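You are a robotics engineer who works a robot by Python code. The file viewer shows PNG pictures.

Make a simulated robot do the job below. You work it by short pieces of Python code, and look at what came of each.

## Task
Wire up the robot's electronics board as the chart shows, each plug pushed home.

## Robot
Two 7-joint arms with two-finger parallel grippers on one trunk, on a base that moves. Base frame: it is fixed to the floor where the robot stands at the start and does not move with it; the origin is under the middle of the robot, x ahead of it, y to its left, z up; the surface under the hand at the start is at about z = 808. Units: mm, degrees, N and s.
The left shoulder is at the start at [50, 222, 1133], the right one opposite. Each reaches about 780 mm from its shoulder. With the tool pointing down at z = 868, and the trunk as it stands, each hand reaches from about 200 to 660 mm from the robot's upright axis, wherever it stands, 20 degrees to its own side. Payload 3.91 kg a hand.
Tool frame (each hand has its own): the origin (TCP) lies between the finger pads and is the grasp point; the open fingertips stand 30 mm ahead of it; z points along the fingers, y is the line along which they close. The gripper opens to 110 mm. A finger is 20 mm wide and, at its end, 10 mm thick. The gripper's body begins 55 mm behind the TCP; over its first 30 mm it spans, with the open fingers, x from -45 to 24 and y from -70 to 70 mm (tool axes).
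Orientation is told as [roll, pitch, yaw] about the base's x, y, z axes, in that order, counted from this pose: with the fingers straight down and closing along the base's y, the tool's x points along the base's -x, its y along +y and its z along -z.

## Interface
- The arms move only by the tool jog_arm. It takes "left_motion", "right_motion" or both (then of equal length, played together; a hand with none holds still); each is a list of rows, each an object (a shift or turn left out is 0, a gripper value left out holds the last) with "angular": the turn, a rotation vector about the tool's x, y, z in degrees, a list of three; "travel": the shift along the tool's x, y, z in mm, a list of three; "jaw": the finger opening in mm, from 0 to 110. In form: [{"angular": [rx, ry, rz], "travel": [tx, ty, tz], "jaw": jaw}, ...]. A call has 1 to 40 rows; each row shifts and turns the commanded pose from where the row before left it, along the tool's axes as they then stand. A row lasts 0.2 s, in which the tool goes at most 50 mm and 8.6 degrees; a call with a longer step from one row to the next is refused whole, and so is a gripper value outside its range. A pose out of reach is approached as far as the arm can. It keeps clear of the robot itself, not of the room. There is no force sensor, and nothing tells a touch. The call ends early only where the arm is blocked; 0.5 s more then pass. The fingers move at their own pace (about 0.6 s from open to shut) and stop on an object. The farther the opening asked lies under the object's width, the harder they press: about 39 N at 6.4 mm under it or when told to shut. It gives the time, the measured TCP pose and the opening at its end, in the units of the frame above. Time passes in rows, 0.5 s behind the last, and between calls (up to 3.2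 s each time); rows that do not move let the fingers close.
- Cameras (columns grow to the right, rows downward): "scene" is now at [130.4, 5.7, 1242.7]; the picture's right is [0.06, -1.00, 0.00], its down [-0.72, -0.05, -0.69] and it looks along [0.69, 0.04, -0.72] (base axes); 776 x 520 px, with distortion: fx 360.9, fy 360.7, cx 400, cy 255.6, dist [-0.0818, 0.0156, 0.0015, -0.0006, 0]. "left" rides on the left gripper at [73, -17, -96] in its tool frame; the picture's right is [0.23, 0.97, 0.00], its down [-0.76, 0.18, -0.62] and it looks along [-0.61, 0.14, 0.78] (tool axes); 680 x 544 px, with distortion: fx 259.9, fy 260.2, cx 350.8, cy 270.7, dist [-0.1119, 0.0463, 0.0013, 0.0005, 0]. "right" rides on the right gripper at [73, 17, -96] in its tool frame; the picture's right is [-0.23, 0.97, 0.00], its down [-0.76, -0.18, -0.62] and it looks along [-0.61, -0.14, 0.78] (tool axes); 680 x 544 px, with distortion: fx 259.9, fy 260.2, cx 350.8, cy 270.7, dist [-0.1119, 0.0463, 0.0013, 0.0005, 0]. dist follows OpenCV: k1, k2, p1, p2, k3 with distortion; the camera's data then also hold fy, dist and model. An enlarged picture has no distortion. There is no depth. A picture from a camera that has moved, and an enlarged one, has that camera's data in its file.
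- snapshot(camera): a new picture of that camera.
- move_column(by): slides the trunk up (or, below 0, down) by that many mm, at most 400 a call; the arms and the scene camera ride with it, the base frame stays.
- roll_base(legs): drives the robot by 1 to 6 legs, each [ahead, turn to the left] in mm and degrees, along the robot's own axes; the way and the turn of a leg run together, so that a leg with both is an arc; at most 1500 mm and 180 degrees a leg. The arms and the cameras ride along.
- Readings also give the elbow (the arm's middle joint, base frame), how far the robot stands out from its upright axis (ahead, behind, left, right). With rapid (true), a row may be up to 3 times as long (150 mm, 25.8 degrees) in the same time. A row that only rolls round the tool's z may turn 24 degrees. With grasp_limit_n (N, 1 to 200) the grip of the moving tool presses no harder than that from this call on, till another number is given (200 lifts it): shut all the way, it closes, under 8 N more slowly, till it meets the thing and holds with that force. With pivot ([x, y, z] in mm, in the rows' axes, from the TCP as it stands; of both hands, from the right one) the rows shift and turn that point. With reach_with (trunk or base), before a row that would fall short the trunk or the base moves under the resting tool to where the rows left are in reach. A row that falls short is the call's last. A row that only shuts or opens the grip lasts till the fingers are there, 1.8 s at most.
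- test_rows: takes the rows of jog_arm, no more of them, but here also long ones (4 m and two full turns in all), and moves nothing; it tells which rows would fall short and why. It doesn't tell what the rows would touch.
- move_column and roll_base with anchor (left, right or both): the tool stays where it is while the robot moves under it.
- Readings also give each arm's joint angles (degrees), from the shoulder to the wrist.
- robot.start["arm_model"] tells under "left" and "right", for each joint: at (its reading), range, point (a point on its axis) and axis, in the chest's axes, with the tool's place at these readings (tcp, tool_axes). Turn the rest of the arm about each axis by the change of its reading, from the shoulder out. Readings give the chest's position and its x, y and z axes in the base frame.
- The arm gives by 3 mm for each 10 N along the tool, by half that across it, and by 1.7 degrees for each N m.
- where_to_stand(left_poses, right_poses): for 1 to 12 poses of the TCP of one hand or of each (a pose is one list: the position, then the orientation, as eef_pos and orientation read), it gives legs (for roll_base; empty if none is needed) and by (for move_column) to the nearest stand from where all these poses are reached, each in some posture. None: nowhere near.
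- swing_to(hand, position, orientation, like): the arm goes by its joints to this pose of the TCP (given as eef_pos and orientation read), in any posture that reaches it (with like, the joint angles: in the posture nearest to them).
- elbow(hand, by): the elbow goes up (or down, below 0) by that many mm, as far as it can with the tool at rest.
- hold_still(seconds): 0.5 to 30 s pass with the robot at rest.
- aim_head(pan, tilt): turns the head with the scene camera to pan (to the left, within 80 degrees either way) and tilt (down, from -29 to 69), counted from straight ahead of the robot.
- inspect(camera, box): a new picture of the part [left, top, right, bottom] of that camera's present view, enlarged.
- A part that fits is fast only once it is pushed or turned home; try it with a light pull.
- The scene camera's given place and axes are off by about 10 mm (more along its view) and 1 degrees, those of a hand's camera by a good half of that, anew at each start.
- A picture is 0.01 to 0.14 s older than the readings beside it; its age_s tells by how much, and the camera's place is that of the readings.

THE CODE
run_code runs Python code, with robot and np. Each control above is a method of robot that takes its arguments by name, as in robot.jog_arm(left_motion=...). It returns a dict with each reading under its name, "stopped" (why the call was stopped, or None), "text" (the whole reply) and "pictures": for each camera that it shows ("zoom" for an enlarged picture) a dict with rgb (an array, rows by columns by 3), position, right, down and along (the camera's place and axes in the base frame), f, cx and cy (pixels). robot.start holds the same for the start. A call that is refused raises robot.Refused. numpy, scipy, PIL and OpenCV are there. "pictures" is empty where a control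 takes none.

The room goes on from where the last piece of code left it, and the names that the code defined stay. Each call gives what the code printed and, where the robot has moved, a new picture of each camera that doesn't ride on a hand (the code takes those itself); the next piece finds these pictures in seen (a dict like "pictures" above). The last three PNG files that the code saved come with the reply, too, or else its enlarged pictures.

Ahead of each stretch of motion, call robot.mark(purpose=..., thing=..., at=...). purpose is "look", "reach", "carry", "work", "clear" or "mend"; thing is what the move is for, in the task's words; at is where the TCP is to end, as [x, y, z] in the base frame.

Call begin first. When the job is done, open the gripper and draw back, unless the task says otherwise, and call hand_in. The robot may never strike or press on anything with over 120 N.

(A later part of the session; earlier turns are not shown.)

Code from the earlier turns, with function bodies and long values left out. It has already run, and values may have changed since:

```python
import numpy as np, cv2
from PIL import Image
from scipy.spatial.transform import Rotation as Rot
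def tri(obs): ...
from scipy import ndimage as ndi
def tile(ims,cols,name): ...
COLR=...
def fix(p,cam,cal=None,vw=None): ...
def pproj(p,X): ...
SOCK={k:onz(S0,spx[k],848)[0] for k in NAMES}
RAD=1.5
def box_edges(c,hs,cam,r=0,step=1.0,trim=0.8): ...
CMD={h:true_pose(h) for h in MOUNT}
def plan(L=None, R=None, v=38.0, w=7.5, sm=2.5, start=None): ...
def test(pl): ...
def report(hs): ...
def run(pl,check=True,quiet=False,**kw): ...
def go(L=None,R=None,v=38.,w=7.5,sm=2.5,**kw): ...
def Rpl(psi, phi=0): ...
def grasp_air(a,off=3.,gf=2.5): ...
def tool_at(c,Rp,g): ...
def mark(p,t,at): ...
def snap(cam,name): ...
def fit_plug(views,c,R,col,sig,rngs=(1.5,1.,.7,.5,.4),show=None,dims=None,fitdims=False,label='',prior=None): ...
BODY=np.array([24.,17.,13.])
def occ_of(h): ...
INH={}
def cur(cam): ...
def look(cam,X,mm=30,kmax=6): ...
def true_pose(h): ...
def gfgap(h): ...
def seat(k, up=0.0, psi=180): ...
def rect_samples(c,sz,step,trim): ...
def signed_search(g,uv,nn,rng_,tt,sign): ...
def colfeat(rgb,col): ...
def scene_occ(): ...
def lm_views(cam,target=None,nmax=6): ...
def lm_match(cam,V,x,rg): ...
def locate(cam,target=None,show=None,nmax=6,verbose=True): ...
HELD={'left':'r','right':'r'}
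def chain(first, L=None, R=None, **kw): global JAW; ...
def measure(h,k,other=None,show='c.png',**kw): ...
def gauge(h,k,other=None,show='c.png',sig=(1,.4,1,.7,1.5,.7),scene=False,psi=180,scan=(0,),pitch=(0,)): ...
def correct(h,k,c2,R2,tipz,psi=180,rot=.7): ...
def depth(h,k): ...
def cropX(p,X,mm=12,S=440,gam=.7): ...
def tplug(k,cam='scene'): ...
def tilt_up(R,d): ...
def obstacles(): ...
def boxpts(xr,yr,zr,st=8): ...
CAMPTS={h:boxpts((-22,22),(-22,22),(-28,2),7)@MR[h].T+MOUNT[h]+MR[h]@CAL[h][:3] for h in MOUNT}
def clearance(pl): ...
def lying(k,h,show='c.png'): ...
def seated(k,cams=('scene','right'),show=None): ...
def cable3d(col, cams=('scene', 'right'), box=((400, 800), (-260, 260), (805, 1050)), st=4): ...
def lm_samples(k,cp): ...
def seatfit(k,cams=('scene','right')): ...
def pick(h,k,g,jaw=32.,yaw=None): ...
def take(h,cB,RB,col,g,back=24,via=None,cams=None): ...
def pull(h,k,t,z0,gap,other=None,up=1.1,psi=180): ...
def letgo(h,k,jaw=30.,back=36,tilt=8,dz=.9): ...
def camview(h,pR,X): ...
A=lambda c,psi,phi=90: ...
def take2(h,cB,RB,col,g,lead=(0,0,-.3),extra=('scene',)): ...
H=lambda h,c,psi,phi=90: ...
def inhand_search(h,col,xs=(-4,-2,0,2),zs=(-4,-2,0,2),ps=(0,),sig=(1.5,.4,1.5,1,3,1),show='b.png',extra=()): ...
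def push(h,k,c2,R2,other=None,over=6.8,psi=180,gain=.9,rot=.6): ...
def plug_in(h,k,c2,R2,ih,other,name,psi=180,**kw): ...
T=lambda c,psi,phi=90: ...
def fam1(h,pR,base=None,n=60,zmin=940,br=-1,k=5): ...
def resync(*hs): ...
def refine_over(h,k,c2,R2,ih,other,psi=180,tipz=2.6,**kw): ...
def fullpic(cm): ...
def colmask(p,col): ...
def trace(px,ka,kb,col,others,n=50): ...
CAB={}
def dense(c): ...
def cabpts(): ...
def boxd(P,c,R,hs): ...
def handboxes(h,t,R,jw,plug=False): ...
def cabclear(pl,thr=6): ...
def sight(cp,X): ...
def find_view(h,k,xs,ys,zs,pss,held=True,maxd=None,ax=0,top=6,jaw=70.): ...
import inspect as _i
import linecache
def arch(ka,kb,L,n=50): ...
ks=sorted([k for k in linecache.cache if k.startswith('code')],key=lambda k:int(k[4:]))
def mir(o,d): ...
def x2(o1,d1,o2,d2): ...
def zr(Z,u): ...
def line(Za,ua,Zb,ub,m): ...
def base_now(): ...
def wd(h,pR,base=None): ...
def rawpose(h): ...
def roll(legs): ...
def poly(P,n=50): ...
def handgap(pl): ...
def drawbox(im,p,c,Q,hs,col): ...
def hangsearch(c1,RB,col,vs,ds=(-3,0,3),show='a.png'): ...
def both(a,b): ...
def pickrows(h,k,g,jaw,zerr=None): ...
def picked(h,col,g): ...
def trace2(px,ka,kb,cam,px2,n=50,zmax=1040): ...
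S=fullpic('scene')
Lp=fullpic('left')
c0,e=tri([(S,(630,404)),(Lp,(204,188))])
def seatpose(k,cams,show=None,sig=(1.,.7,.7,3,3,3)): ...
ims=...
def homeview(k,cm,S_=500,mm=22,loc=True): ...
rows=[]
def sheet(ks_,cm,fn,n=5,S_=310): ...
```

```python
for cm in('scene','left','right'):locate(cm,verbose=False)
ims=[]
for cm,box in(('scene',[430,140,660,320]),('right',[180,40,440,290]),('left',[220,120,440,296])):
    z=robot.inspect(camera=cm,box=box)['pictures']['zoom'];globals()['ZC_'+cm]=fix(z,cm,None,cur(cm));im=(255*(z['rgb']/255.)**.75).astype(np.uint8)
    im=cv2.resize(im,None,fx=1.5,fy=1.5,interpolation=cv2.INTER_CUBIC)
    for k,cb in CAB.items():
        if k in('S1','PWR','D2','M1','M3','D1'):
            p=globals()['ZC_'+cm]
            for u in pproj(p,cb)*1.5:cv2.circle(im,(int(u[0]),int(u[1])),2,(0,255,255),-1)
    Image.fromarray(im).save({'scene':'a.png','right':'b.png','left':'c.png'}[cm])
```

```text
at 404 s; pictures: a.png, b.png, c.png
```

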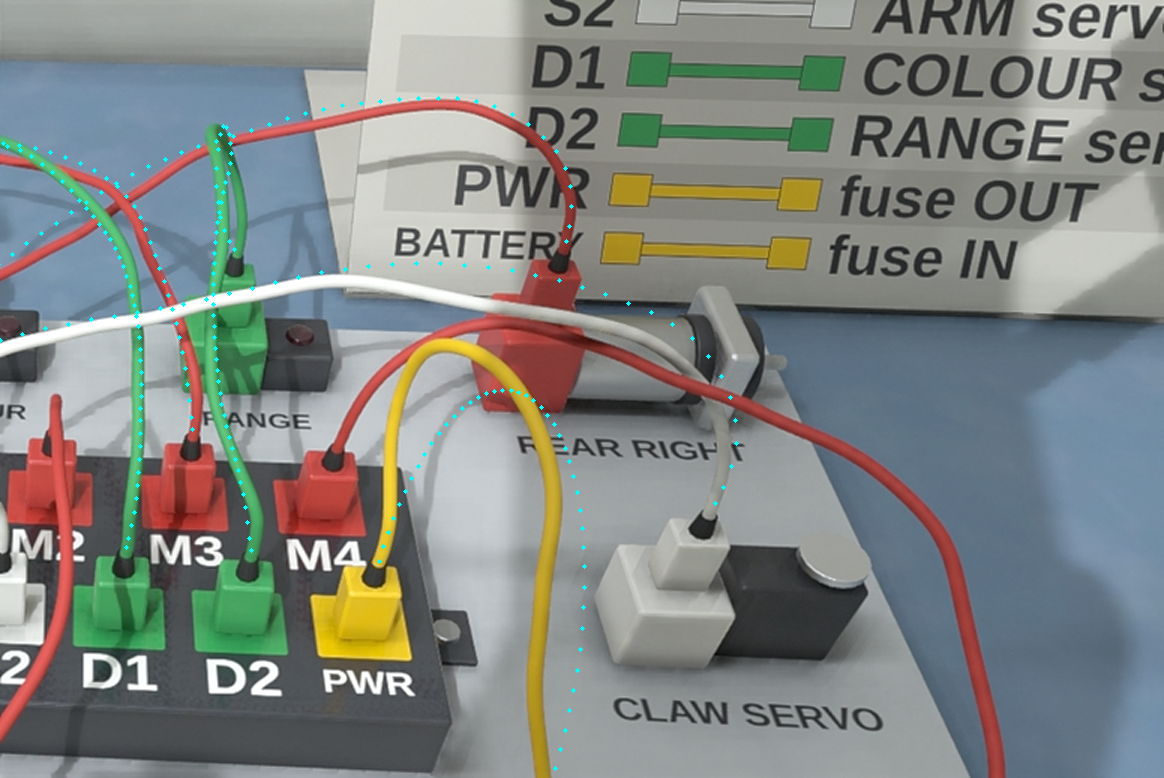

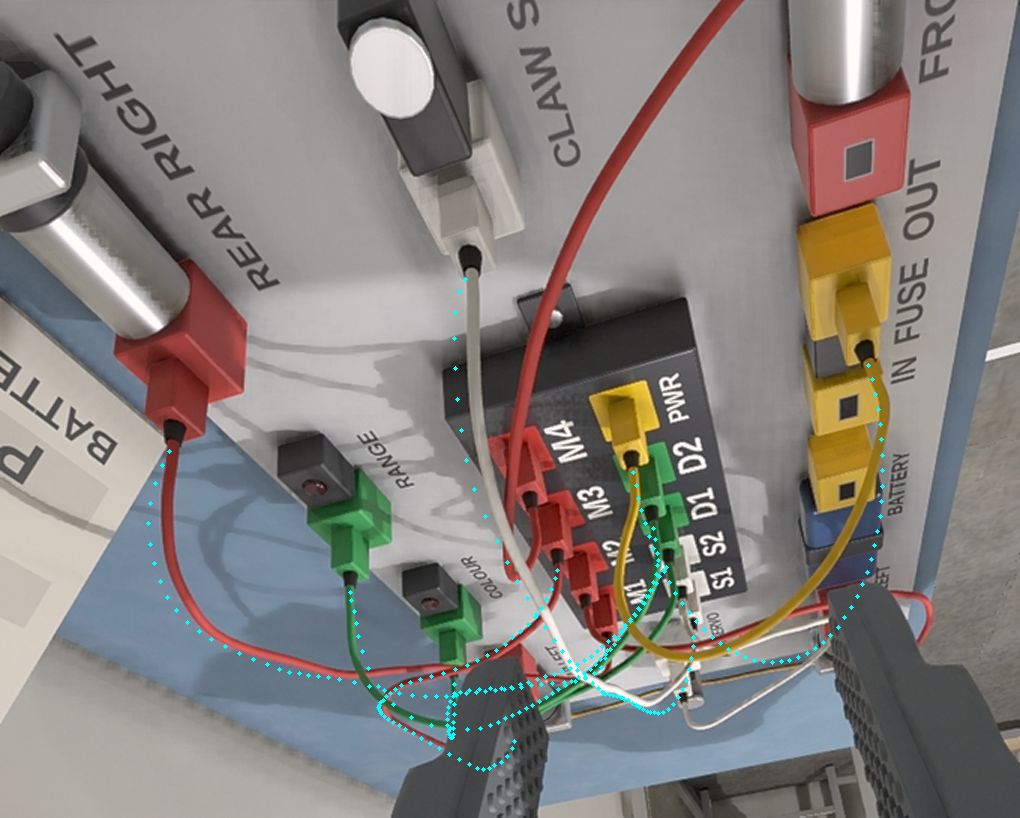

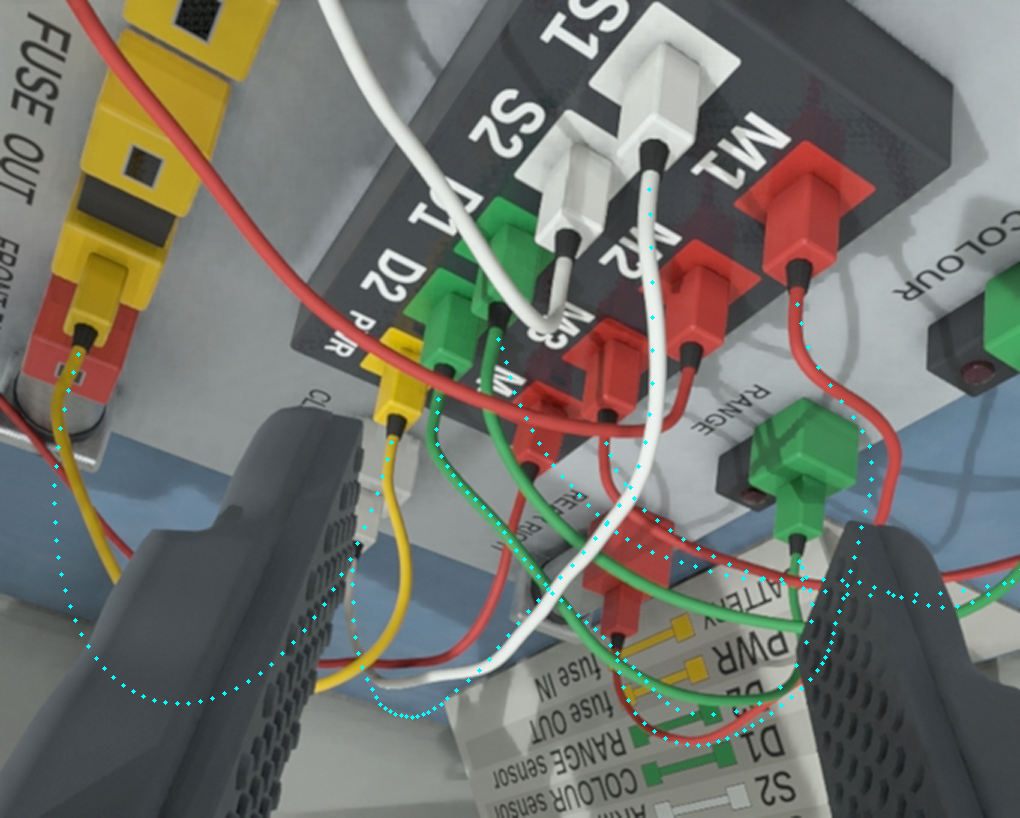

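```python
from scipy.optimize import least_squares
def curvefit(init,obs,L,endA,endB,dirB=(0,0,1.),n=26):
    s=np.r_[0,np.cumsum(np.linalg.norm(np.diff(init,axis=0),axis=1))];X0=np.array([np.interp(np.linspace(0,s[-1],n),s,init[:,a]) for a in range(3)]).T
    O=[(p,np.array(px,float)/sc) for p,px,sc in obs]
    def res(x):
        X=x.reshape(n,3);r=[]
        for p,U in O:
            u=pproj(p,X);a=u[:-1];d=u[1:]-a;t=np.clip(((U[:,None]-a)*d).sum(2)/np.maximum((d*d).sum(1),1e-6),0,1);e=U[:,None]-a-t[...,None]*d;D=np.linalg.norm(e,axis=2);j=D.argmin(1)
            r.append((e[np.arange(len(U)),j]*(((X[j]-p['position'])@p['along'])/p['f'])[:,None]).ravel())
        seg=np.linalg.norm(np.diff(X,axis=0),axis=1)
        r+=[(seg-seg.mean())*.6,[(seg.sum()-L)*.08],(np.diff(X,2,axis=0)*.25).ravel(),(np.diff(X,3,axis=0)*.3).ravel(),(X[0]-endA)*2,(X[-1]-endB)*2,((X[1]-X[0])[:2])*.15]
        return np.concatenate(r)
    o=least_squares(res,X0.ravel(),loss='soft_l1',f_scale=1.5,max_nfev=80);X=o.x.reshape(n,3);P=poly(X)
    print(' length %.0f rms %.2f'%(np.linalg.norm(np.diff(P,axis=0),axis=1).sum(),np.sqrt((o.fun[:sum(2*len(u) for _,u in O)]**2).mean())),P[::4].round().astype(int).tolist());return P
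top=lambda k:SOCK[k]+[0,0,33]
Zs,Zr,Zl=ZC_scene,ZC_right,ZC_left
CAB['M4']=curvefit(poly([top('M4'),[538,-100,915],[520,-130,935],[490,-175,930],[440,-220,900],[385,-240,855],[350,-239,835]]),[(Zs,[(335,452),(350,415),(380,375),(425,342),(480,325),(520,323),(570,335),(640,362),(720,395),(800,430),(870,465),(920,510),(950,560),(970,650),(995,775)],1.5),(Zr,[(530,500),(535,530),(528,565),(513,578),(508,550),(510,490),(520,410),(540,330),(575,240),(630,145),(690,65),(740,0)],1.5),(Zl,[(527,470),(515,520),(500,575),(485,620),(455,650),(400,665),(320,665),(135,555),(70,475),(0,400)],1.5)],354,top('M4')+[-3,-1,0],np.array([349,-239,835.]))
CAB['S1']=curvefit(CAB['S1'],[(Zs,[(0,350),(100,330),(200,305),(280,287),(340,281),(400,287),(480,305),(560,315),(630,332),(680,362),(715,400),(724,450),(712,512)],1.5),(Zr,[(472,275),(474,350),(480,430),(495,500),(520,565),(550,625),(575,665),(610,692),(660,708),(690,680),(695,630)],1.5),(Zl,[(650,170),(648,230),(657,320),(655,420),(635,495),(595,550),(550,598),(510,645),(470,670),(420,680),(375,678),(352,630),(350,580),(357,550)],1.5)],354,top('S1'),top('CLAW'))
CAB['PWR']=curvefit(CAB['PWR'],[(Zs,[(380,565),(390,520),(393,440),(403,380),(425,350),(450,345),(490,360),(530,400),(552,470),(550,540),(538,650),(540,775)],1.5),(Zr,[(632,465),(632,510),(622,560),(622,610),(645,645),(685,657),(735,645),(790,605),(840,545),(872,470),(885,410),(872,365)],1.5),(Zl,[(393,435),(390,480),(402,540),(405,590),(388,640),(355,675),(318,688),(120,582),(85,510),(62,440),(62,385),(78,348)],1.5)],263,top('PWR'),top('FOUT'))
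CAB['M1']=curvefit(CAB['M1'],[(Zs,[(0,275),(60,243),(130,200),(200,153),(260,135),(350,115),(440,103),(500,117),(545,150),(571,200),(565,255)],1.5),(Zr,[(172,445),(168,500),(172,570),(205,630),(270,660),(350,675),(430,668)],1.5),(Zl,[(797,290),(797,335),(820,378),(870,410),(893,450),(888,520),(800,680),(760,715),(700,740),(650,730),(622,700),(618,655)],1.5)],354,top('M1'),top('RR'))
CAB['D2']=curvefit(CAB['D2'],[(Zs,[(252,560),(255,515),(235,465),(215,410),(210,330),(217,240),(218,170),(215,128),(230,150),(240,210),(237,255)],1.5),(Zr,[(350,585),(352,640),(370,690),(410,715),(445,723),(545,702),(600,670),(640,620),(658,570),(652,520)],1.5),(Zl,[(440,378),(433,440),(465,495),(520,550),(570,615),(620,665),(680,693),(740,700),(790,685),(797,600),(797,555)],1.5)],263,top('D2'),top('RNG'))
```

```text
length 364 rms 1.22 [[537, -91, 871], [543, -101, 898], [539, -117, 922], [526, -140, 935], [514, -167, 933], [507, -194, 926], [493, -220, 922], [473, -241, 915], [451, -251, 899], [428, -255, 880], [406, -258, 861], [382, -252, 844], [356, -242, 836]]
 length 364 rms 0.81 [[486, 62, 871], [492, 61, 900], [506, 47, 922], [517, 21, 929], [522, -8, 934], [524, -36, 943], [527, -65, 949], [528, -94, 948], [527, -124, 943], [526, -153, 939], [523, -181, 928], [518, -200, 907], [514, -207, 878]]
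 length 268 rms 0.46 [[487, -98, 871], [491, -98, 892], [498, -96, 912], [501, -95, 934], [494, -98, 954], [478, -103, 967], [458, -111, 971], [438, -116, 965], [421, -115, 952], [407, -114, 936], [395, -117, 917], [386, -121, 898], [384, -123, 877]]
 length 344 rms 0.45 [[540, 54, 871], [563, 43, 882], [590, 38, 883], [613, 22, 885], [629, 0, 889], [642, -23, 899], [653, -47, 910], [659, -73, 917], [664, -100, 922], [667, -128, 926], [662, -155, 924], [650, -177, 911], [642, -186, 886]]
 length 270 rms 0.69 [[486, -58, 871], [487, -56, 892], [497, -47, 909], [514, -40, 923], [531, -40, 936], [551, -43, 945], [572, -46, 948], [594, -49, 948], [615, -48, 943], [635, -48, 932], [647, -50, 915], [649, -60, 895], [647, -65, 874]]
at 404 s; pictures: none, as the robot has not moved
```

```python
for a in(22,26,30,35):
    gm=grasp_air(a,5.,9.);w=tool_at(*seat('M4',0,0),gm);print('a',a,[round(wd('right',w,(b,0,0,1133))) for b in(28,100,135,170)]);cabclear({'right':[w+(17,)]},8);clearance({'right':[w+(17,)]})
    fam1('right',w,(140,0,0,1133),k=3)
cM,RM=None,None
oc=occ_of('left')+occ_of('right')+[(SOCK['M4']-[0,0,12],np.eye(3),np.array([16,16,15.]))]
vs=[(look(cm,seat('M4')[0],22),oc) for cm in('scene','right','left')];c_,R_=seat('M4',.3,0);Q=Rot.from_rotvec(np.radians([2,-5,0])).as_matrix();tip0=c_+R_[:,0]*17
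cM,RM,i=fit_plug(vs,tip0+Q@(c_-tip0),Q@R_,'r',(1,1,1,3,3,3),rngs=(.7,.5,.4,.3));tile(i['ims'],3,'a.png');print(cM-c_,Rot.from_matrix(RM@R_.T).as_rotvec(degrees=True),i['inl'])
```

```text
a 22 [562, 493, 460, 427]
 cables right 1 {('finger', 'M4'): (-1.8, 1, [542, -99, 893]), ('rail', 'D2'): (-13.1, 1, [559, -44, 947]), ('rail', 'S1'): (4.7, 1, [526, -135, 941]), ('rail', 'M4'): (3.8, 1, [530, -134, 934]), ('body', 'D2'): (-6.4, 1, [596, -49, 948]), ('cam', 'M1'): (-5.6, 1, [666, -109, 924])}
 clear right 1 {'finger': (-0.0, 1, [534, -99, 858]), 'body': (57.2, 1, [565, -90, 926]), 'cam': (46.0, 1, [694, -96, 932])}
    r m3 [  63   22  -66   86   83 -112 -118] elb [ 305 -317 1012]
    r m5 [  65   23  -69   86   86 -110 -118] elb [ 308 -321 1021]
    r m11 [ 110   13 -136   86  137  -67 -134] elb [ 330 -276 1219]
a 26 [577, 508, 474, 441]
 cables right 1 {('finger', 'M4'): (0.7, 1, [542, -98, 892]), ('rail', 'D2'): (-13.5, 1, [562, -45, 947]), ('body', 'D2'): (-8.8, 1, [602, -49, 947]), ('cam', 'M1'): (-7.9, 1, [667, -119, 925])}
 clear right 1 {'finger': (-0.0, 1, [535, -99, 859]), 'body': (58.0, 1, [570, -90, 924]), 'cam': (38.2, 1, [698, -103, 922])}
    r m3 [  65   21  -68   82   87 -112 -120] elb [ 311 -312 1019]
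    r m8 [  70   23  -76   82   94 -107 -120] elb [ 317 -319 1042]
    r m8 [ 109   10 -139   82  144  -71 -139] elb [ 333 -263 1217]
a 30 [591, 522, 489, 456]
 cables right 1 {('finger', 'M4'): (2.7, 1, [541, -96, 887]), ('rail', 'M3'): (6.9, 1, [591, -29, 906]), ('rail', 'D2'): (-14.1, 1, [564, -45, 948]), ('body', 'D2'): (-10.4, 1, [608, -48, 946]), ('cam', 'M1'): (-6.4, 1, [667, -119, 925])}
 clear right 1 {'finger': (-0.0, 1, [546, -82, 859]), 'body': (58.9, 1, [576, -90, 922]), 'cam': (30.7, 1, [703, -103, 912])}
    r m3 [  67   20  -71   77   92 -112 -122] elb [ 316 -307 1028]
    r m7 [  71   21  -78   77   97 -108 -122] elb [ 321 -311 1046]
    r m24 [  99   16 -123   77  131  -83 -133] elb [ 339 -289 1168]
a 35 [608, 539, 506, 473]
 cables right 1 {('finger', 'M4'): (4.5, 1, [540, -94, 881]), ('rail', 'M3'): (4.4, 1, [595, -28, 906]), ('rail', 'D2'): (-12.2, 1, [572, -46, 948]), ('body', 'D2'): (-12.4, 1, [617, -48, 942]), ('cam', 'M1'): (-3.6, 1, [667, -119, 925])}
 clear right 1 {'finger': (-0.0, 1, [534, -99, 857]), 'body': (52.3, 1, [713, -114, 1041]), 'cam': (22.4, 1, [708, -103, 898])}
    r m3 [  70   18  -76   70   98 -112 -125] elb [ 323 -298 1039]
    r m3 [  70   18  -76   70   98 -112 -125] elb [ 323 -298 1039]
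    r m20 [  99   12 -127   70  138  -86 -139] elb [ 342 -271 1167]
[-1.87  0.16  0.31] [ 1.51 -5.6   0.51] 0.58
at 404 s; pictures: a.png
```

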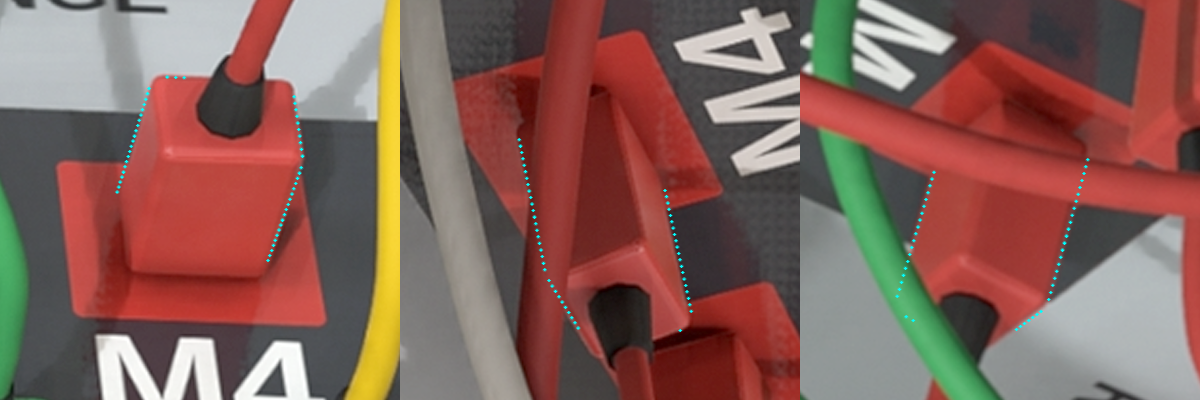

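```python
def icons(p,col,box):
    m=colmask(p,col);mm=np.zeros_like(m);mm[box[1]:box[3],box[0]:box[2]]=1;m=ndi.binary_opening(m&mm,np.ones((box[4],box[4])));lab,n=ndi.label(m)
    return [(round(x,1),round(y,1),int((lab==j+1).sum())) for j,(y,x) in enumerate(ndi.center_of_mass(m,lab,range(1,n+1)))]
zs=fix(robot.inspect(camera='scene',box=[490,20,760,215])['pictures']['zoom'],'scene',None,cur('scene'));zr_=fix(robot.inspect(camera='right',box=[0,90,220,290])['pictures']['zoom'],'right',None,cur('right'))
Image.fromarray(np.hstack([cv2.copyMakeBorder(zs['rgb'],0,544-zs['rgb'].shape[0],0,0,0),zr_['rgb']])).save('a.png')
for col in'ygr':
    A=icons(zs,col,(100,0,330,520 if col!='r' else 260,13));B=icons(zr_,col,(0,0,420,544,19));print(col,A,B)
    for a in A:
        best=None
        for b in B:
            ra=zs['along']+zs['right']*(a[0]-zs['cx'])/zs['f']+zs['down']*(a[1]-zs['cy'])/zs['f'];rb=zr_['along']+zr_['right']*(b[0]-zr_['cx'])/zr_['f']+zr_['down']*(b[1]-zr_['cy'])/zr_['f']
            P,Q_=x2(zs['position'],ra,zr_['position'],rb);e=np.linalg.norm(P-Q_)
            if e<3:print('  ',P,'model x',705+.25*(P[2]-800))
```

```text
Traceback (most recent call last):
  File "code220", line 5, in <module>
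    Image.fromarray(np.hstack([cv2.copyMakeBorder(zs['rgb'],0,544-zs['rgb'].shape[0],0,0,0),zr_['rgb']])).save('a.png')
                    ~~~~~~~~~^^^^^^^^^^^^^^^^^^^^^^^^^^^^^^^^^^^^^^^^^^^^^^^^^^^^^^^^^^^^^^^^^^^^^^^^^^^
ValueError: all the input array dimensions except for the concatenation axis must match exactly, but along dimension 0, the array at index 0 has size 544 and the array at index 1 has size 545
at 404 s; pictures: 11116_zoom.png, 11117_zoom.png
```

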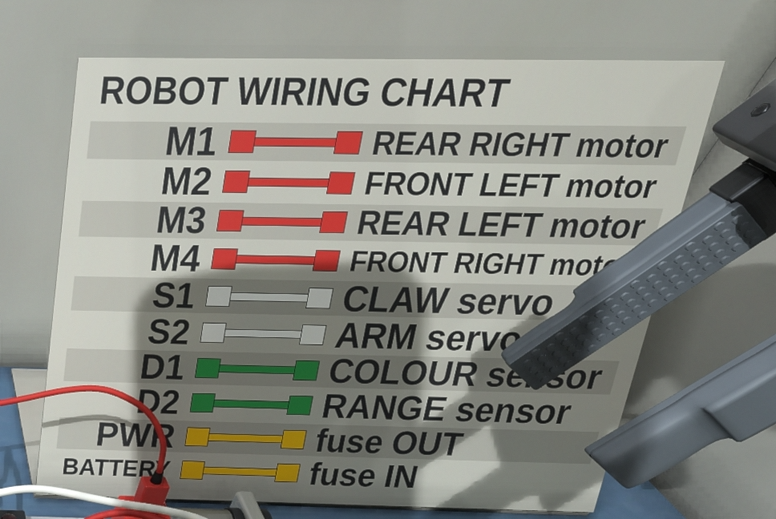

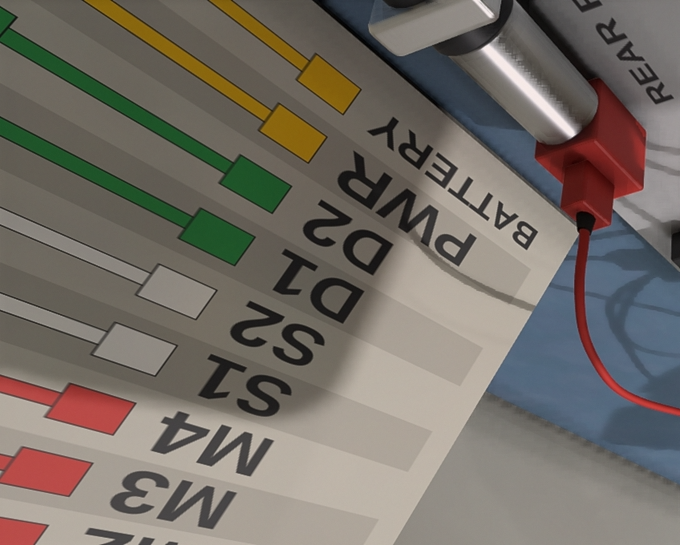

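```python
def ray_(Z,u):
    d=Z['along']+Z['right']*(u[0]-Z['cx'])/Z['f']+Z['down']*(u[1]-Z['cy'])/Z['f'];return Z['position'],d/np.linalg.norm(d)
Ps=[]
for a,b in(((192,470),(329,84)),((197,437),(293,133)),((202,403),(255,184)),((208,368),(217,237)),((213,333),(176,292)),((218,296),(134,349)),((224,259),(90,409)),((229,221),(47,472))):
    P,Q_=x2(*ray_(zs,a),*ray_(zr_,b));Ps.append((P+Q_)/2);print(P,Q_,'model x',705+.25*(P[2]-800))
Ps=np.array(Ps);k_,b_=np.polyfit(Ps[:,2]-800,Ps[:,0],1);print(k_,b_)
for u in((34,490),(55,290),(79,58)):
    o,d=ray_(zs,u);s=(b_+k_*(o[2]-800)-o[0])/(d[0]-k_*d[2]);print('left edge',(o+s*d).round())
```

```text
[ 717. -242.  825.] [ 717. -242.  825.] model x 711.25
[ 730. -242.  847.] [ 730. -242.  847.] model x 716.75
[ 743. -242.  869.] [ 743. -242.  869.] model x 722.25
[ 755. -242.  891.] [ 755. -242.  891.] model x 727.75
[ 768. -242.  912.] [ 768. -242.  912.] model x 733.0
[ 781. -242.  934.] [ 781. -242.  934.] model x 738.5
[ 793. -242.  956.] [ 793. -242.  956.] model x 744.0
[ 805. -242.  978.] [ 806. -242.  978.] model x 749.5
0.5793998398238049 702.7534162578838
left edge [ 708. -123.  809.]
left edge [ 782. -124.  936.]
left edge [ 856. -125. 1065.]
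at 404 s; pictures: none, as the robot has not moved
```

```python
exec(_i.getsource(clearance).replace("(705+(W[:,2]-TZ)*.25)","(701+(W[:,2]-TZ)*.575)").replace("W[:,1]+108","W[:,1]+118").replace("895-W[:,0]","910-W[:,0]"))
gm=grasp_air(33,5.,8.)
mark('mend','loosened red plug in M4',tool_at(cM,RM,gm)[0]);roll([[112,0]])
for cm in('scene','right','left'):locate(cm,'M4',verbose=False)
report(CMD)
pg,Rg=tool_at(cM,RM,gm)
Rw=[tool_at([572,-180,1025],Rpl(330,87),gm)+(40.,),tool_at([570,-128,968],Rpl(360,86),gm)+(30.,),tool_at([565,-106,910],Rpl(360,85),gm)+(28.,),(pg+[14,-1,19],Rg,27.)]
pl=plan(None,Rw,v=[34,30,22,12],sm=2.5);clearance(pl);cabclear(pl,10);print(test({'right':pl['right']+[(pg,Rg,27.)]}));cabclear({'right':[(pg,Rg,27.)]},10)
```

```text
t 405.6 None [140.2, 0.6, -0.2] [138.3, -0.9, 1134.3]
 turn 0.11 shift [array([109.22,   1.58,   0.33]), array([111.2 ,   0.29,   0.25])]
 left: cmd [ 545.21  162.28 1041.95] err [-1.46 -1.74  2.32] rot [0.01 0.35 0.19] eef-err [-1.01 -2.28  0.85] gap 54.7 q [ 96  65 -83 120 106 -67 -12] elb [ 333  481 1151]
 right: cmd [ 572.19 -266.29 1066.95] err [0.82 0.88 0.48] rot [-0.14  0.36  0.04] eef-err [ 1.31 -0.21 -0.95] gap 54.9 q [ 116   67 -106   96  129  -81  -60] elb [ 310 -489 1188]
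 left: cmd [ 545.21  162.28 1041.95] err [-1.16 -1.27  2.  ] rot [0.03 0.17 0.23] eef-err [-1.01 -2.28  0.85] gap 54.7 q [ 96  65 -83 120 106 -67 -12] elb [ 333  481 1151]
 right: cmd [ 572.19 -266.29 1066.95] err [ 0.71  0.43 -0.07] rot [-0.21  0.3   0.03] eef-err [ 1.31 -0.21 -0.95] gap 54.9 q [ 116   67 -106   96  129  -81  -60] elb [ 310 -489 1188]
 clear right 22 {'finger': (8.8, 22, [546, -78, 874]), 'body': (72.3, 22, [601, -149, 933]), 'cam': (67.7, 22, [688, -85, 924])}
 cables right 22 {('finger', 'M4'): (7.1, 22, [543, -100, 896]), ('rail', 'D2'): (-11.2, 22, [596, -49, 948])}
every row is in reach
 cables right 1 {('finger', 'M4'): (3.7, 1, [543, -101, 898]), ('rail', 'D2'): (-12.1, 1, [566, -45, 948]), ('rail', 'M4'): (8.2, 1, [533, -128, 931]), ('body', 'D2'): (-8.7, 1, [602, -49, 947]), ('cam', 'M1'): (-8.7, 1, [667, -119, 925])}
at 406 s; pictures: scene, 11199_zoom.png, 11200_zoom.png, 11201_zoom.png
```

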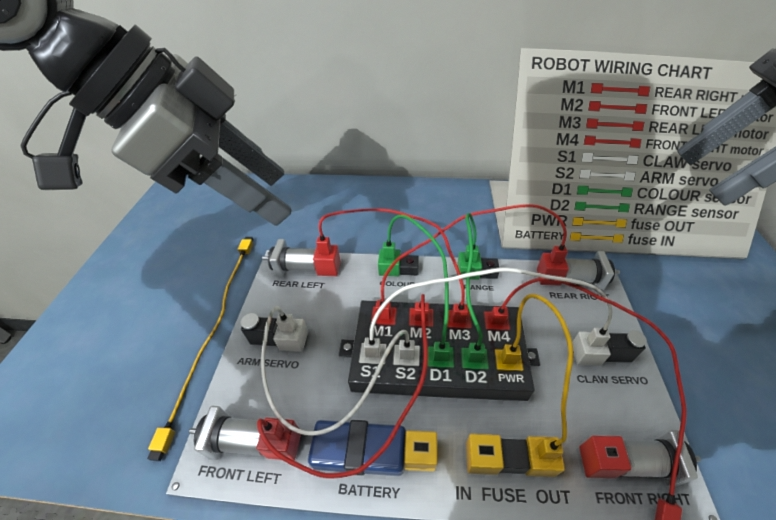

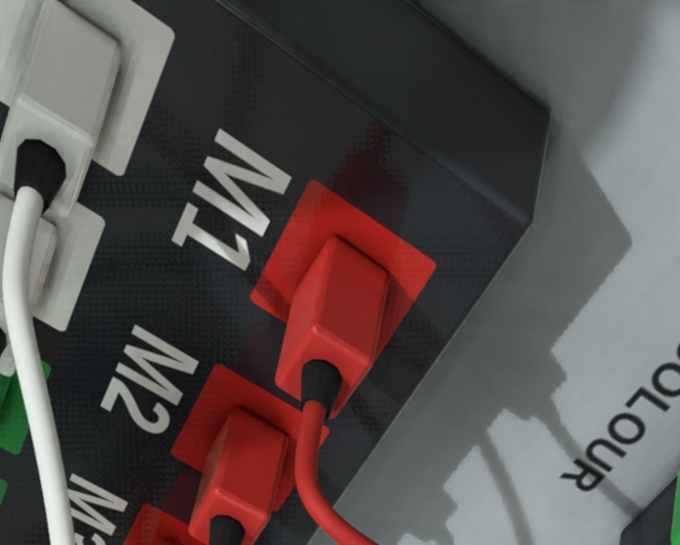

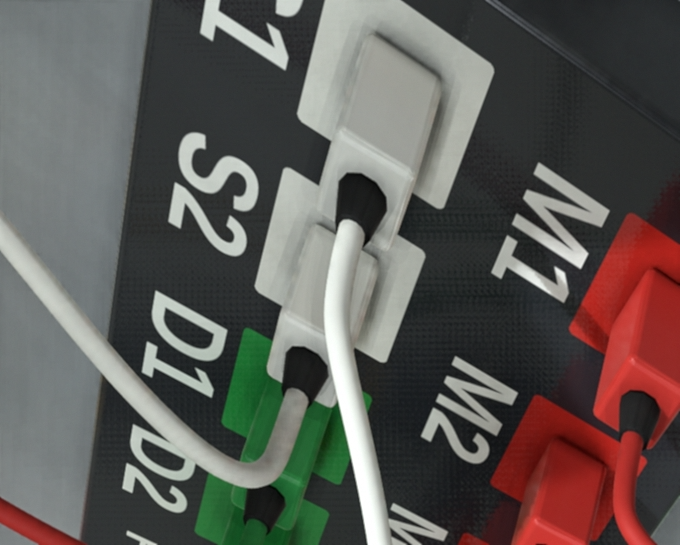

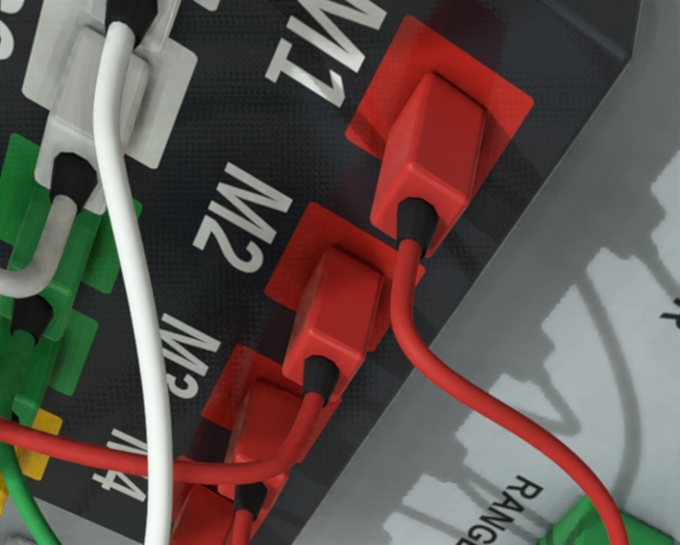

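```python
run(pl)
for cm in('scene','right','left'):locate(cm,'M4',verbose=False)
oc=occ_of('left')+occ_of('right')+[(SOCK['M4']-[0,0,12],np.eye(3),np.array([16,16,15.]))]
vs=[(look(cm,cM,22),oc) for cm in('scene','right')];cM2,RM2,i=fit_plug(vs,cM,RM,'r',(1,1,1,3,3,3),rngs=(1.,.7,.5,.4,.3));tile(i['ims'],2,'c.png');c_,R_=seat('M4',0,0);print(cM2-c_,Rot.from_matrix(RM2@R_.T).as_rotvec(degrees=True),i['inl'])
snap('right','a.png');snap('left','b.png');report(['right'])
```

```text
rows 22 t 410.5 chest z 1130.7
 right: cmd [562.97 -91.71 897.79] err [-1.1   0.96 -0.03] rot [-0.31  0.24 -0.09] eef-err [-0.27  0.61  0.41] gap 26.9 q [  92   21 -105   77  118  -92 -129] elb [ 473 -308 1134]
[-1.87  0.13  0.59] [ 0.89 -2.41 -1.07] 0.76
 right: cmd [562.97 -91.71 897.79] err [0.34 0.17 0.58] rot [-0.22  0.2  -0.1 ] eef-err [-0.27  0.61  0.41] gap 26.9 q [  92   21 -105   77  118  -92 -129] elb [ 473 -308 1134]
at 411 s; pictures: scene, c.png, a.png, b.png
```

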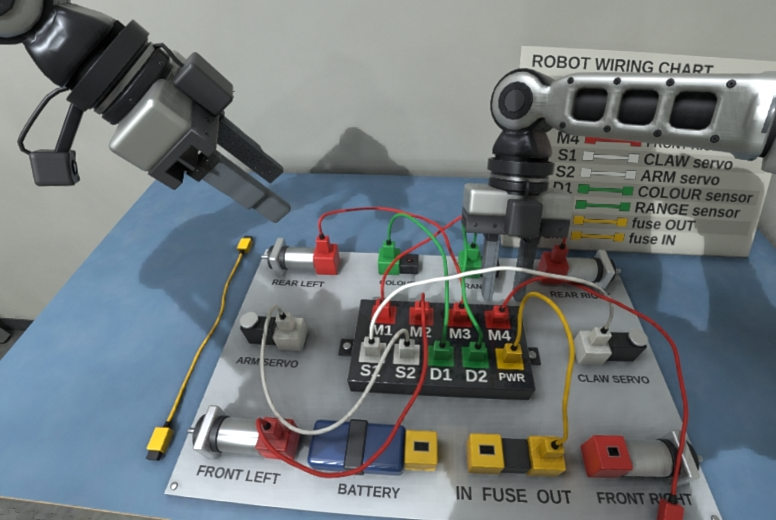

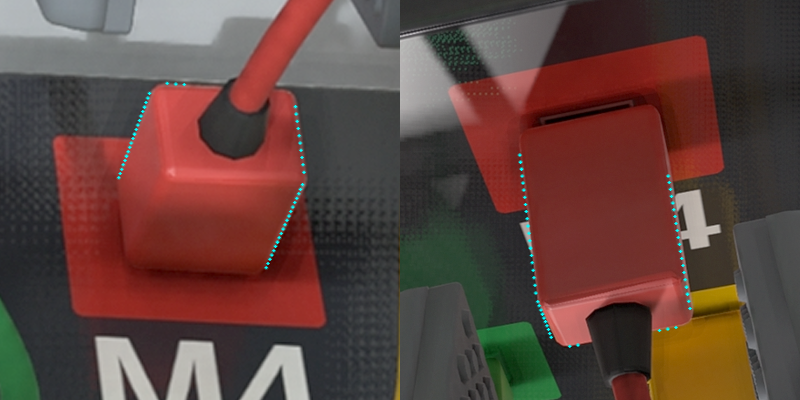

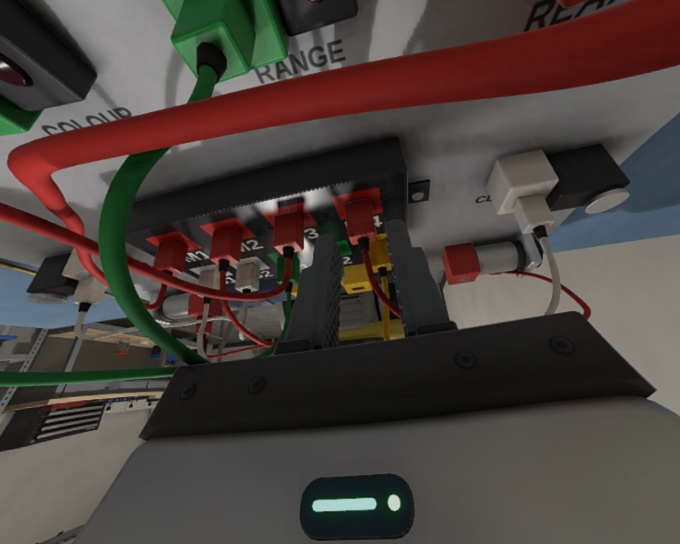

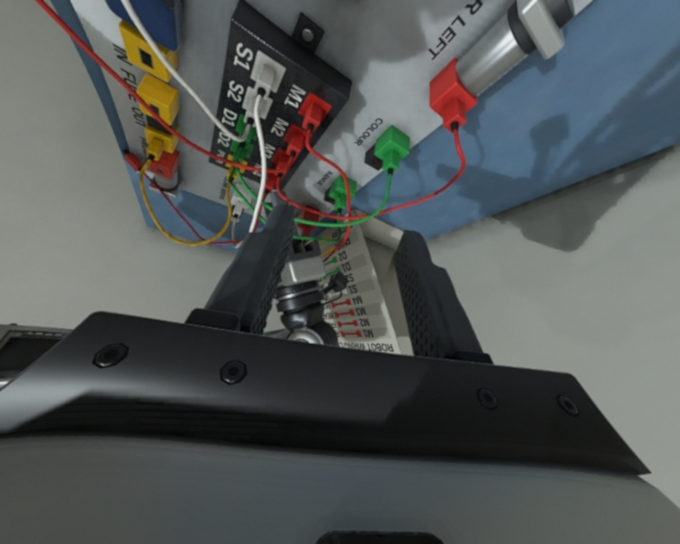

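```python
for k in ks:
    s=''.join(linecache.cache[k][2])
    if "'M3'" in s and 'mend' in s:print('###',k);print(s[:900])
RMa=Rot.from_matrix([RM,RM,RM2]).mean().as_matrix();cMa=.5*(cM+cM2);e=true_pose('right')[0]-CMD['right'][0]
pg,Rg=tool_at(cMa-e,RMa,gm);mark('mend','loosened red plug in M4',pg)
pl=plan(None,[(pg,Rg,27.)],v=10,sm=1.5);pl['right']+=[(pg,Rg,27.),(pg,Rg,5.),(pg,Rg,5.)];run(pl)
locate('right','M4',verbose=False);locate('scene','M4',verbose=False);t,R=true_pose('right');HELD['right']='r';INH['right']=(R.T@(cMa-t),R.T@RMa)
c2,R2,ih=measure('right','M4',None,scene=True,sig=(1,.6,1,2,3,2),psi=0);snap('right','a.png');snap('left','b.png');
```

```text
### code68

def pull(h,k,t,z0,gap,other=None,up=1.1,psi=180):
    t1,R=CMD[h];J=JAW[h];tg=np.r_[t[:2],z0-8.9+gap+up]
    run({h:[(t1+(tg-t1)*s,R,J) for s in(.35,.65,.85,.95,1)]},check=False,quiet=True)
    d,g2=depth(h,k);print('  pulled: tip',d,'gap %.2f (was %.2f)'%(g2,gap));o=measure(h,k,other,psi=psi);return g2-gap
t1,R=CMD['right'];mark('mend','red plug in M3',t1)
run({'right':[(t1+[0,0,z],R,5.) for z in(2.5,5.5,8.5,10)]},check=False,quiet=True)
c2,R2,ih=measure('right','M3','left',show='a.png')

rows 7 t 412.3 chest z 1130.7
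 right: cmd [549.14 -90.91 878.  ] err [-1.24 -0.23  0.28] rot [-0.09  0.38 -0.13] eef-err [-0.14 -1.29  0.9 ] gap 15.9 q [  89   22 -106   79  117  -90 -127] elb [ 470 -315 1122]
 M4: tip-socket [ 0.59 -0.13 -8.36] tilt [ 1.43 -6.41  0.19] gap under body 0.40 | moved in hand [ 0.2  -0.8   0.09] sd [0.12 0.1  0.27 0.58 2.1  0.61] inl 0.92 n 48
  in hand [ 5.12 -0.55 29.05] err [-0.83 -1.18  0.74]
at 412 s; pictures: scene, c.png, a.png, b.png
```

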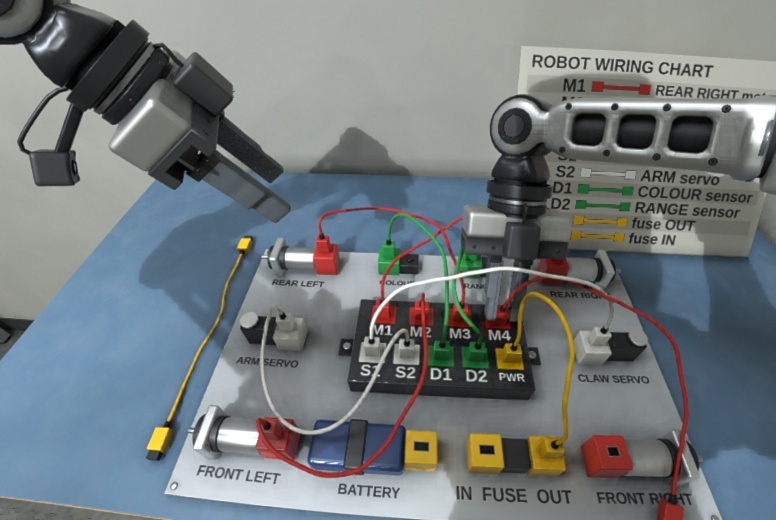

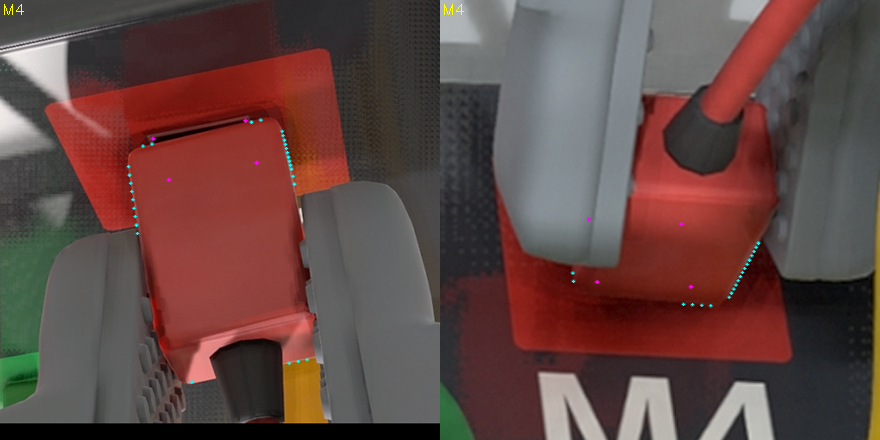

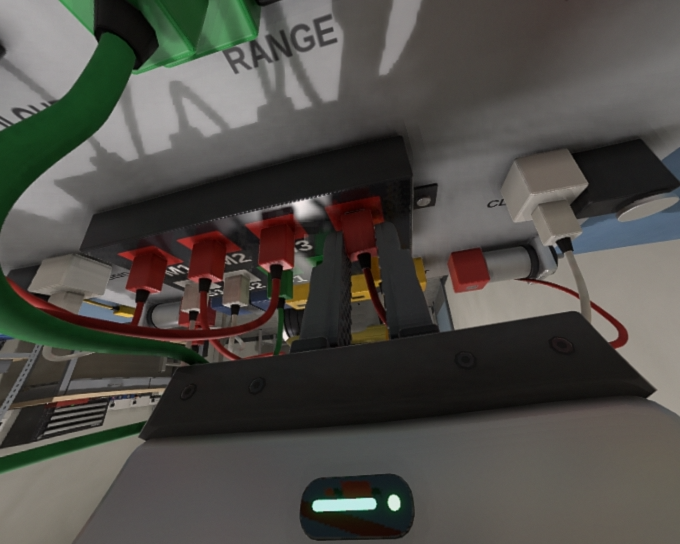

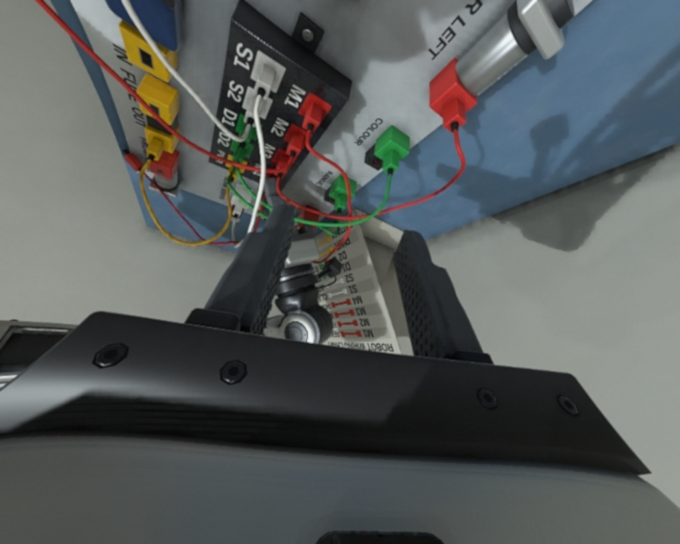

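```python
locate('left',verbose=False);z=fix(robot.inspect(camera='left',box=[270,180,390,300])['pictures']['zoom'],'left',None,cur('left'));im=(255*(z['rgb']/255.)**.65).astype(np.uint8);im=cv2.resize(im,None,fx=1.6,fy=1.6,interpolation=cv2.INTER_CUBIC)
for u in pproj(z,CAB['M1'])*1.6:cv2.circle(im,(int(u[0]),int(u[1])),2,(0,255,255),-1)
Image.fromarray(im).save('a.png')
z=robot.inspect(camera='scene',box=[400,170,620,320])['pictures']['zoom'];Image.fromarray((255*(z['rgb']/255.)**.75).astype(np.uint8)).save('b.png')
t,R=true_pose('right');W=CAMPTS['right']@R.T+t;print(W.min(0),W.max(0));print(gfgap('right'))
```

```text
[ 649.12 -134.26  901.85] [701.3  -79.83 957.72]
(np.float64(8.32), np.float64(3.64))
at 412 s; pictures: a.png, b.png
```

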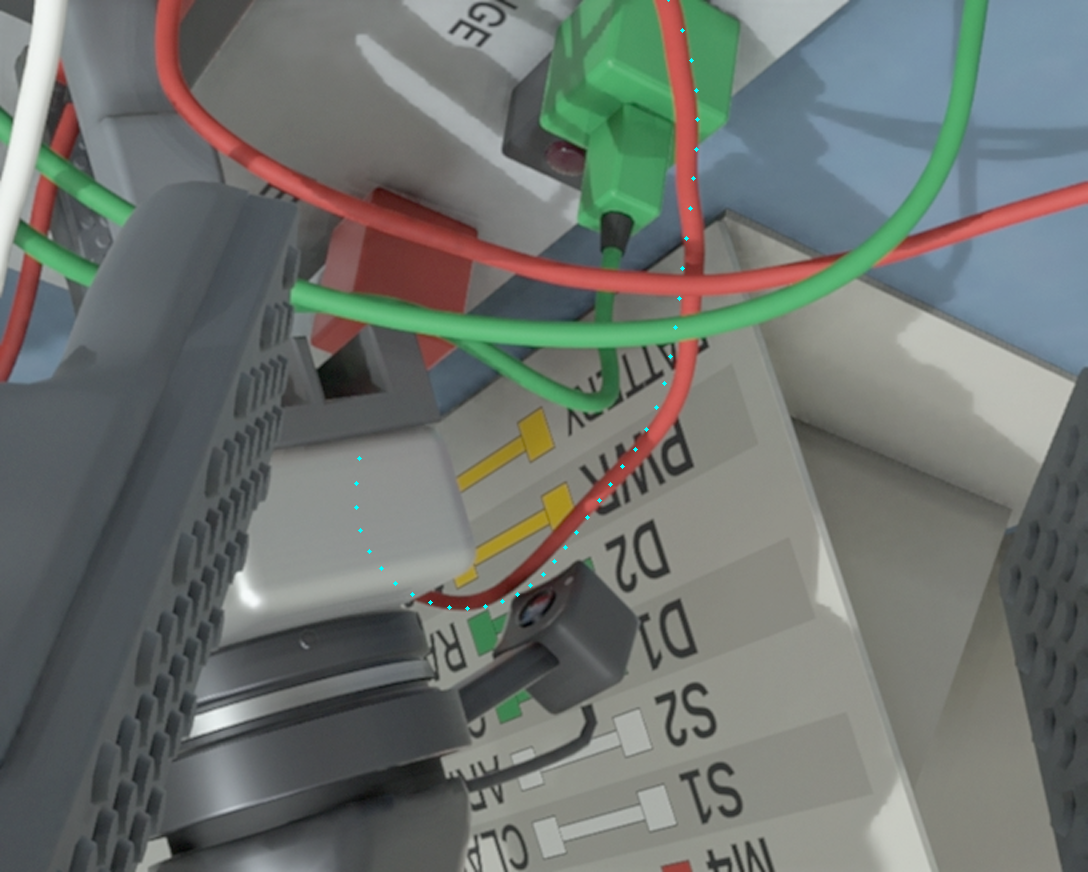

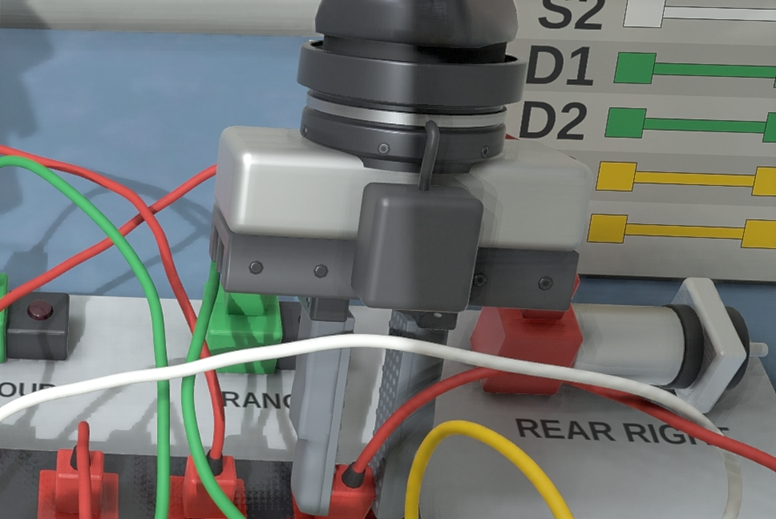

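```python
INH['right']=(ih[0],Rot.from_matrix([ih[1],INH['right'][1]]).mean().as_matrix());t,R=true_pose('right');c2=t+R@INH['right'][0];R2=R@INH['right'][1]
w1=correct('right','M4',c2,R2,-4.5,0,rot=.35);w2=correct('right','M4',c2,R2,4.5,0,rot=1.)
mark('mend','loosened red plug in M4',w2[0]);go(None,[w1,w2],v=[4,5],sm=1.,quiet=True)
locate('scene','M4',verbose=False)
c2,R2,ih=measure('right','M4',None,scene=True,scan=(-1.5,0,1.5),sig=(1,.6,1,1.5,2.5,1.5),psi=0)
```

```text
M4: tip-socket [0.27 0.61 3.94] tilt [ 0.61  1.01 -1.52] gap under body 12.84 | moved in hand [-0.17 -0.04  0.61] sd [0.05 0.06 0.16 0.41 0.55 0.21] inl 0.94 n 117
  in hand [ 5.52 -0.52 28.56] err [-0.74 -0.69  0.11]
at 414 s; pictures: scene, c.png
```

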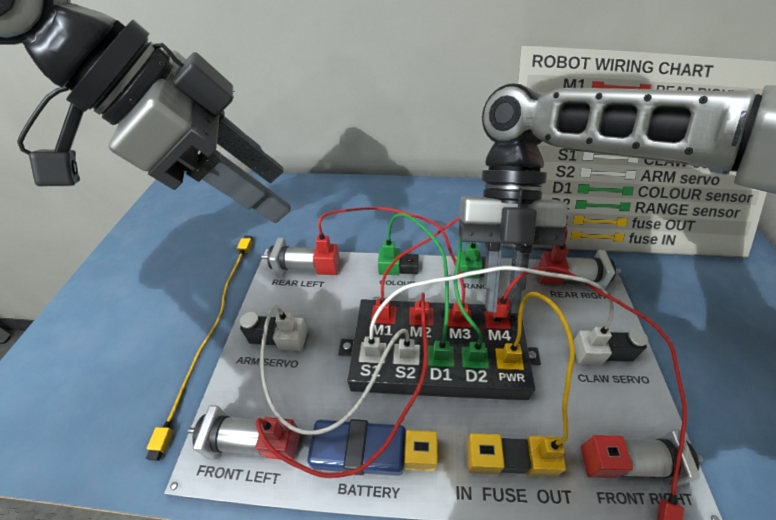

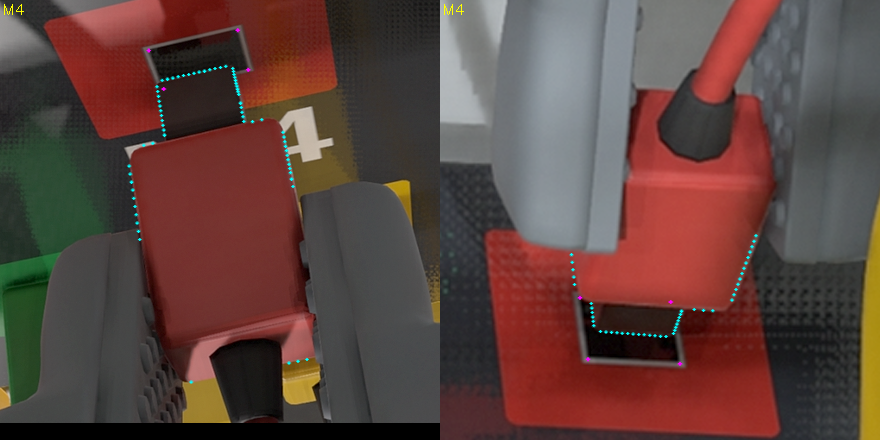

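```python
INH['right']=ih;mark('mend','red plug into M4',CMD['right'][0]-[0,0,13])
pr_=push('right','M4',c2,R2,None,psi=0,rot=.8)
if pr_[2]<.45:print('moved by pull %.2f'%pull('right','M4',*pr_,None,psi=0))
locate('scene','M4',verbose=False);o=measure('right','M4',None,scene=True,psi=0)
locate('left',verbose=False);z=robot.inspect(camera='left',box=[270,180,390,300])['pictures']['zoom'];Image.fromarray((255*(z['rgb']/255.)**.65).astype(np.uint8)).save('a.png');snap('right','b.png');
```

```text
entered [ 0.08  0.15 -3.65]
  pressed: tip [ 0.15  0.26 -9.28] gap -0.38 err [ 0.13 -0.57  7.25]
  pulled: tip [ 0.12  0.32 -9.3 ] gap -0.40 (was -0.38)
 M4: tip-socket [ 0.78 -0.04 -8.92] tilt [-0.09 -0.45  0.18] gap under body -0.03 | moved in hand [-0.36 -0.25  0.54] sd [0.23 0.09 0.46 0.49 1.46 0.47] inl 0.9 n 30
  in hand [ 5.77 -0.25 27.97] err [-0.91 -0.54 -1.28]
moved by pull -0.01
 M4: tip-socket [ 0.23 -0.02 -9.18] tilt [ 0.   -0.71  0.4 ] gap under body -0.28 | moved in hand [-0.11 -0.27 -0.1 ] sd [0.12 0.08 0.25 0.49 1.39 0.48] inl 0.93 n 46
  in hand [ 5.38 -0.25 28.53] err [-0.91 -0.53 -1.28]
at 417 s; pictures: scene, c.png, a.png, b.png
```

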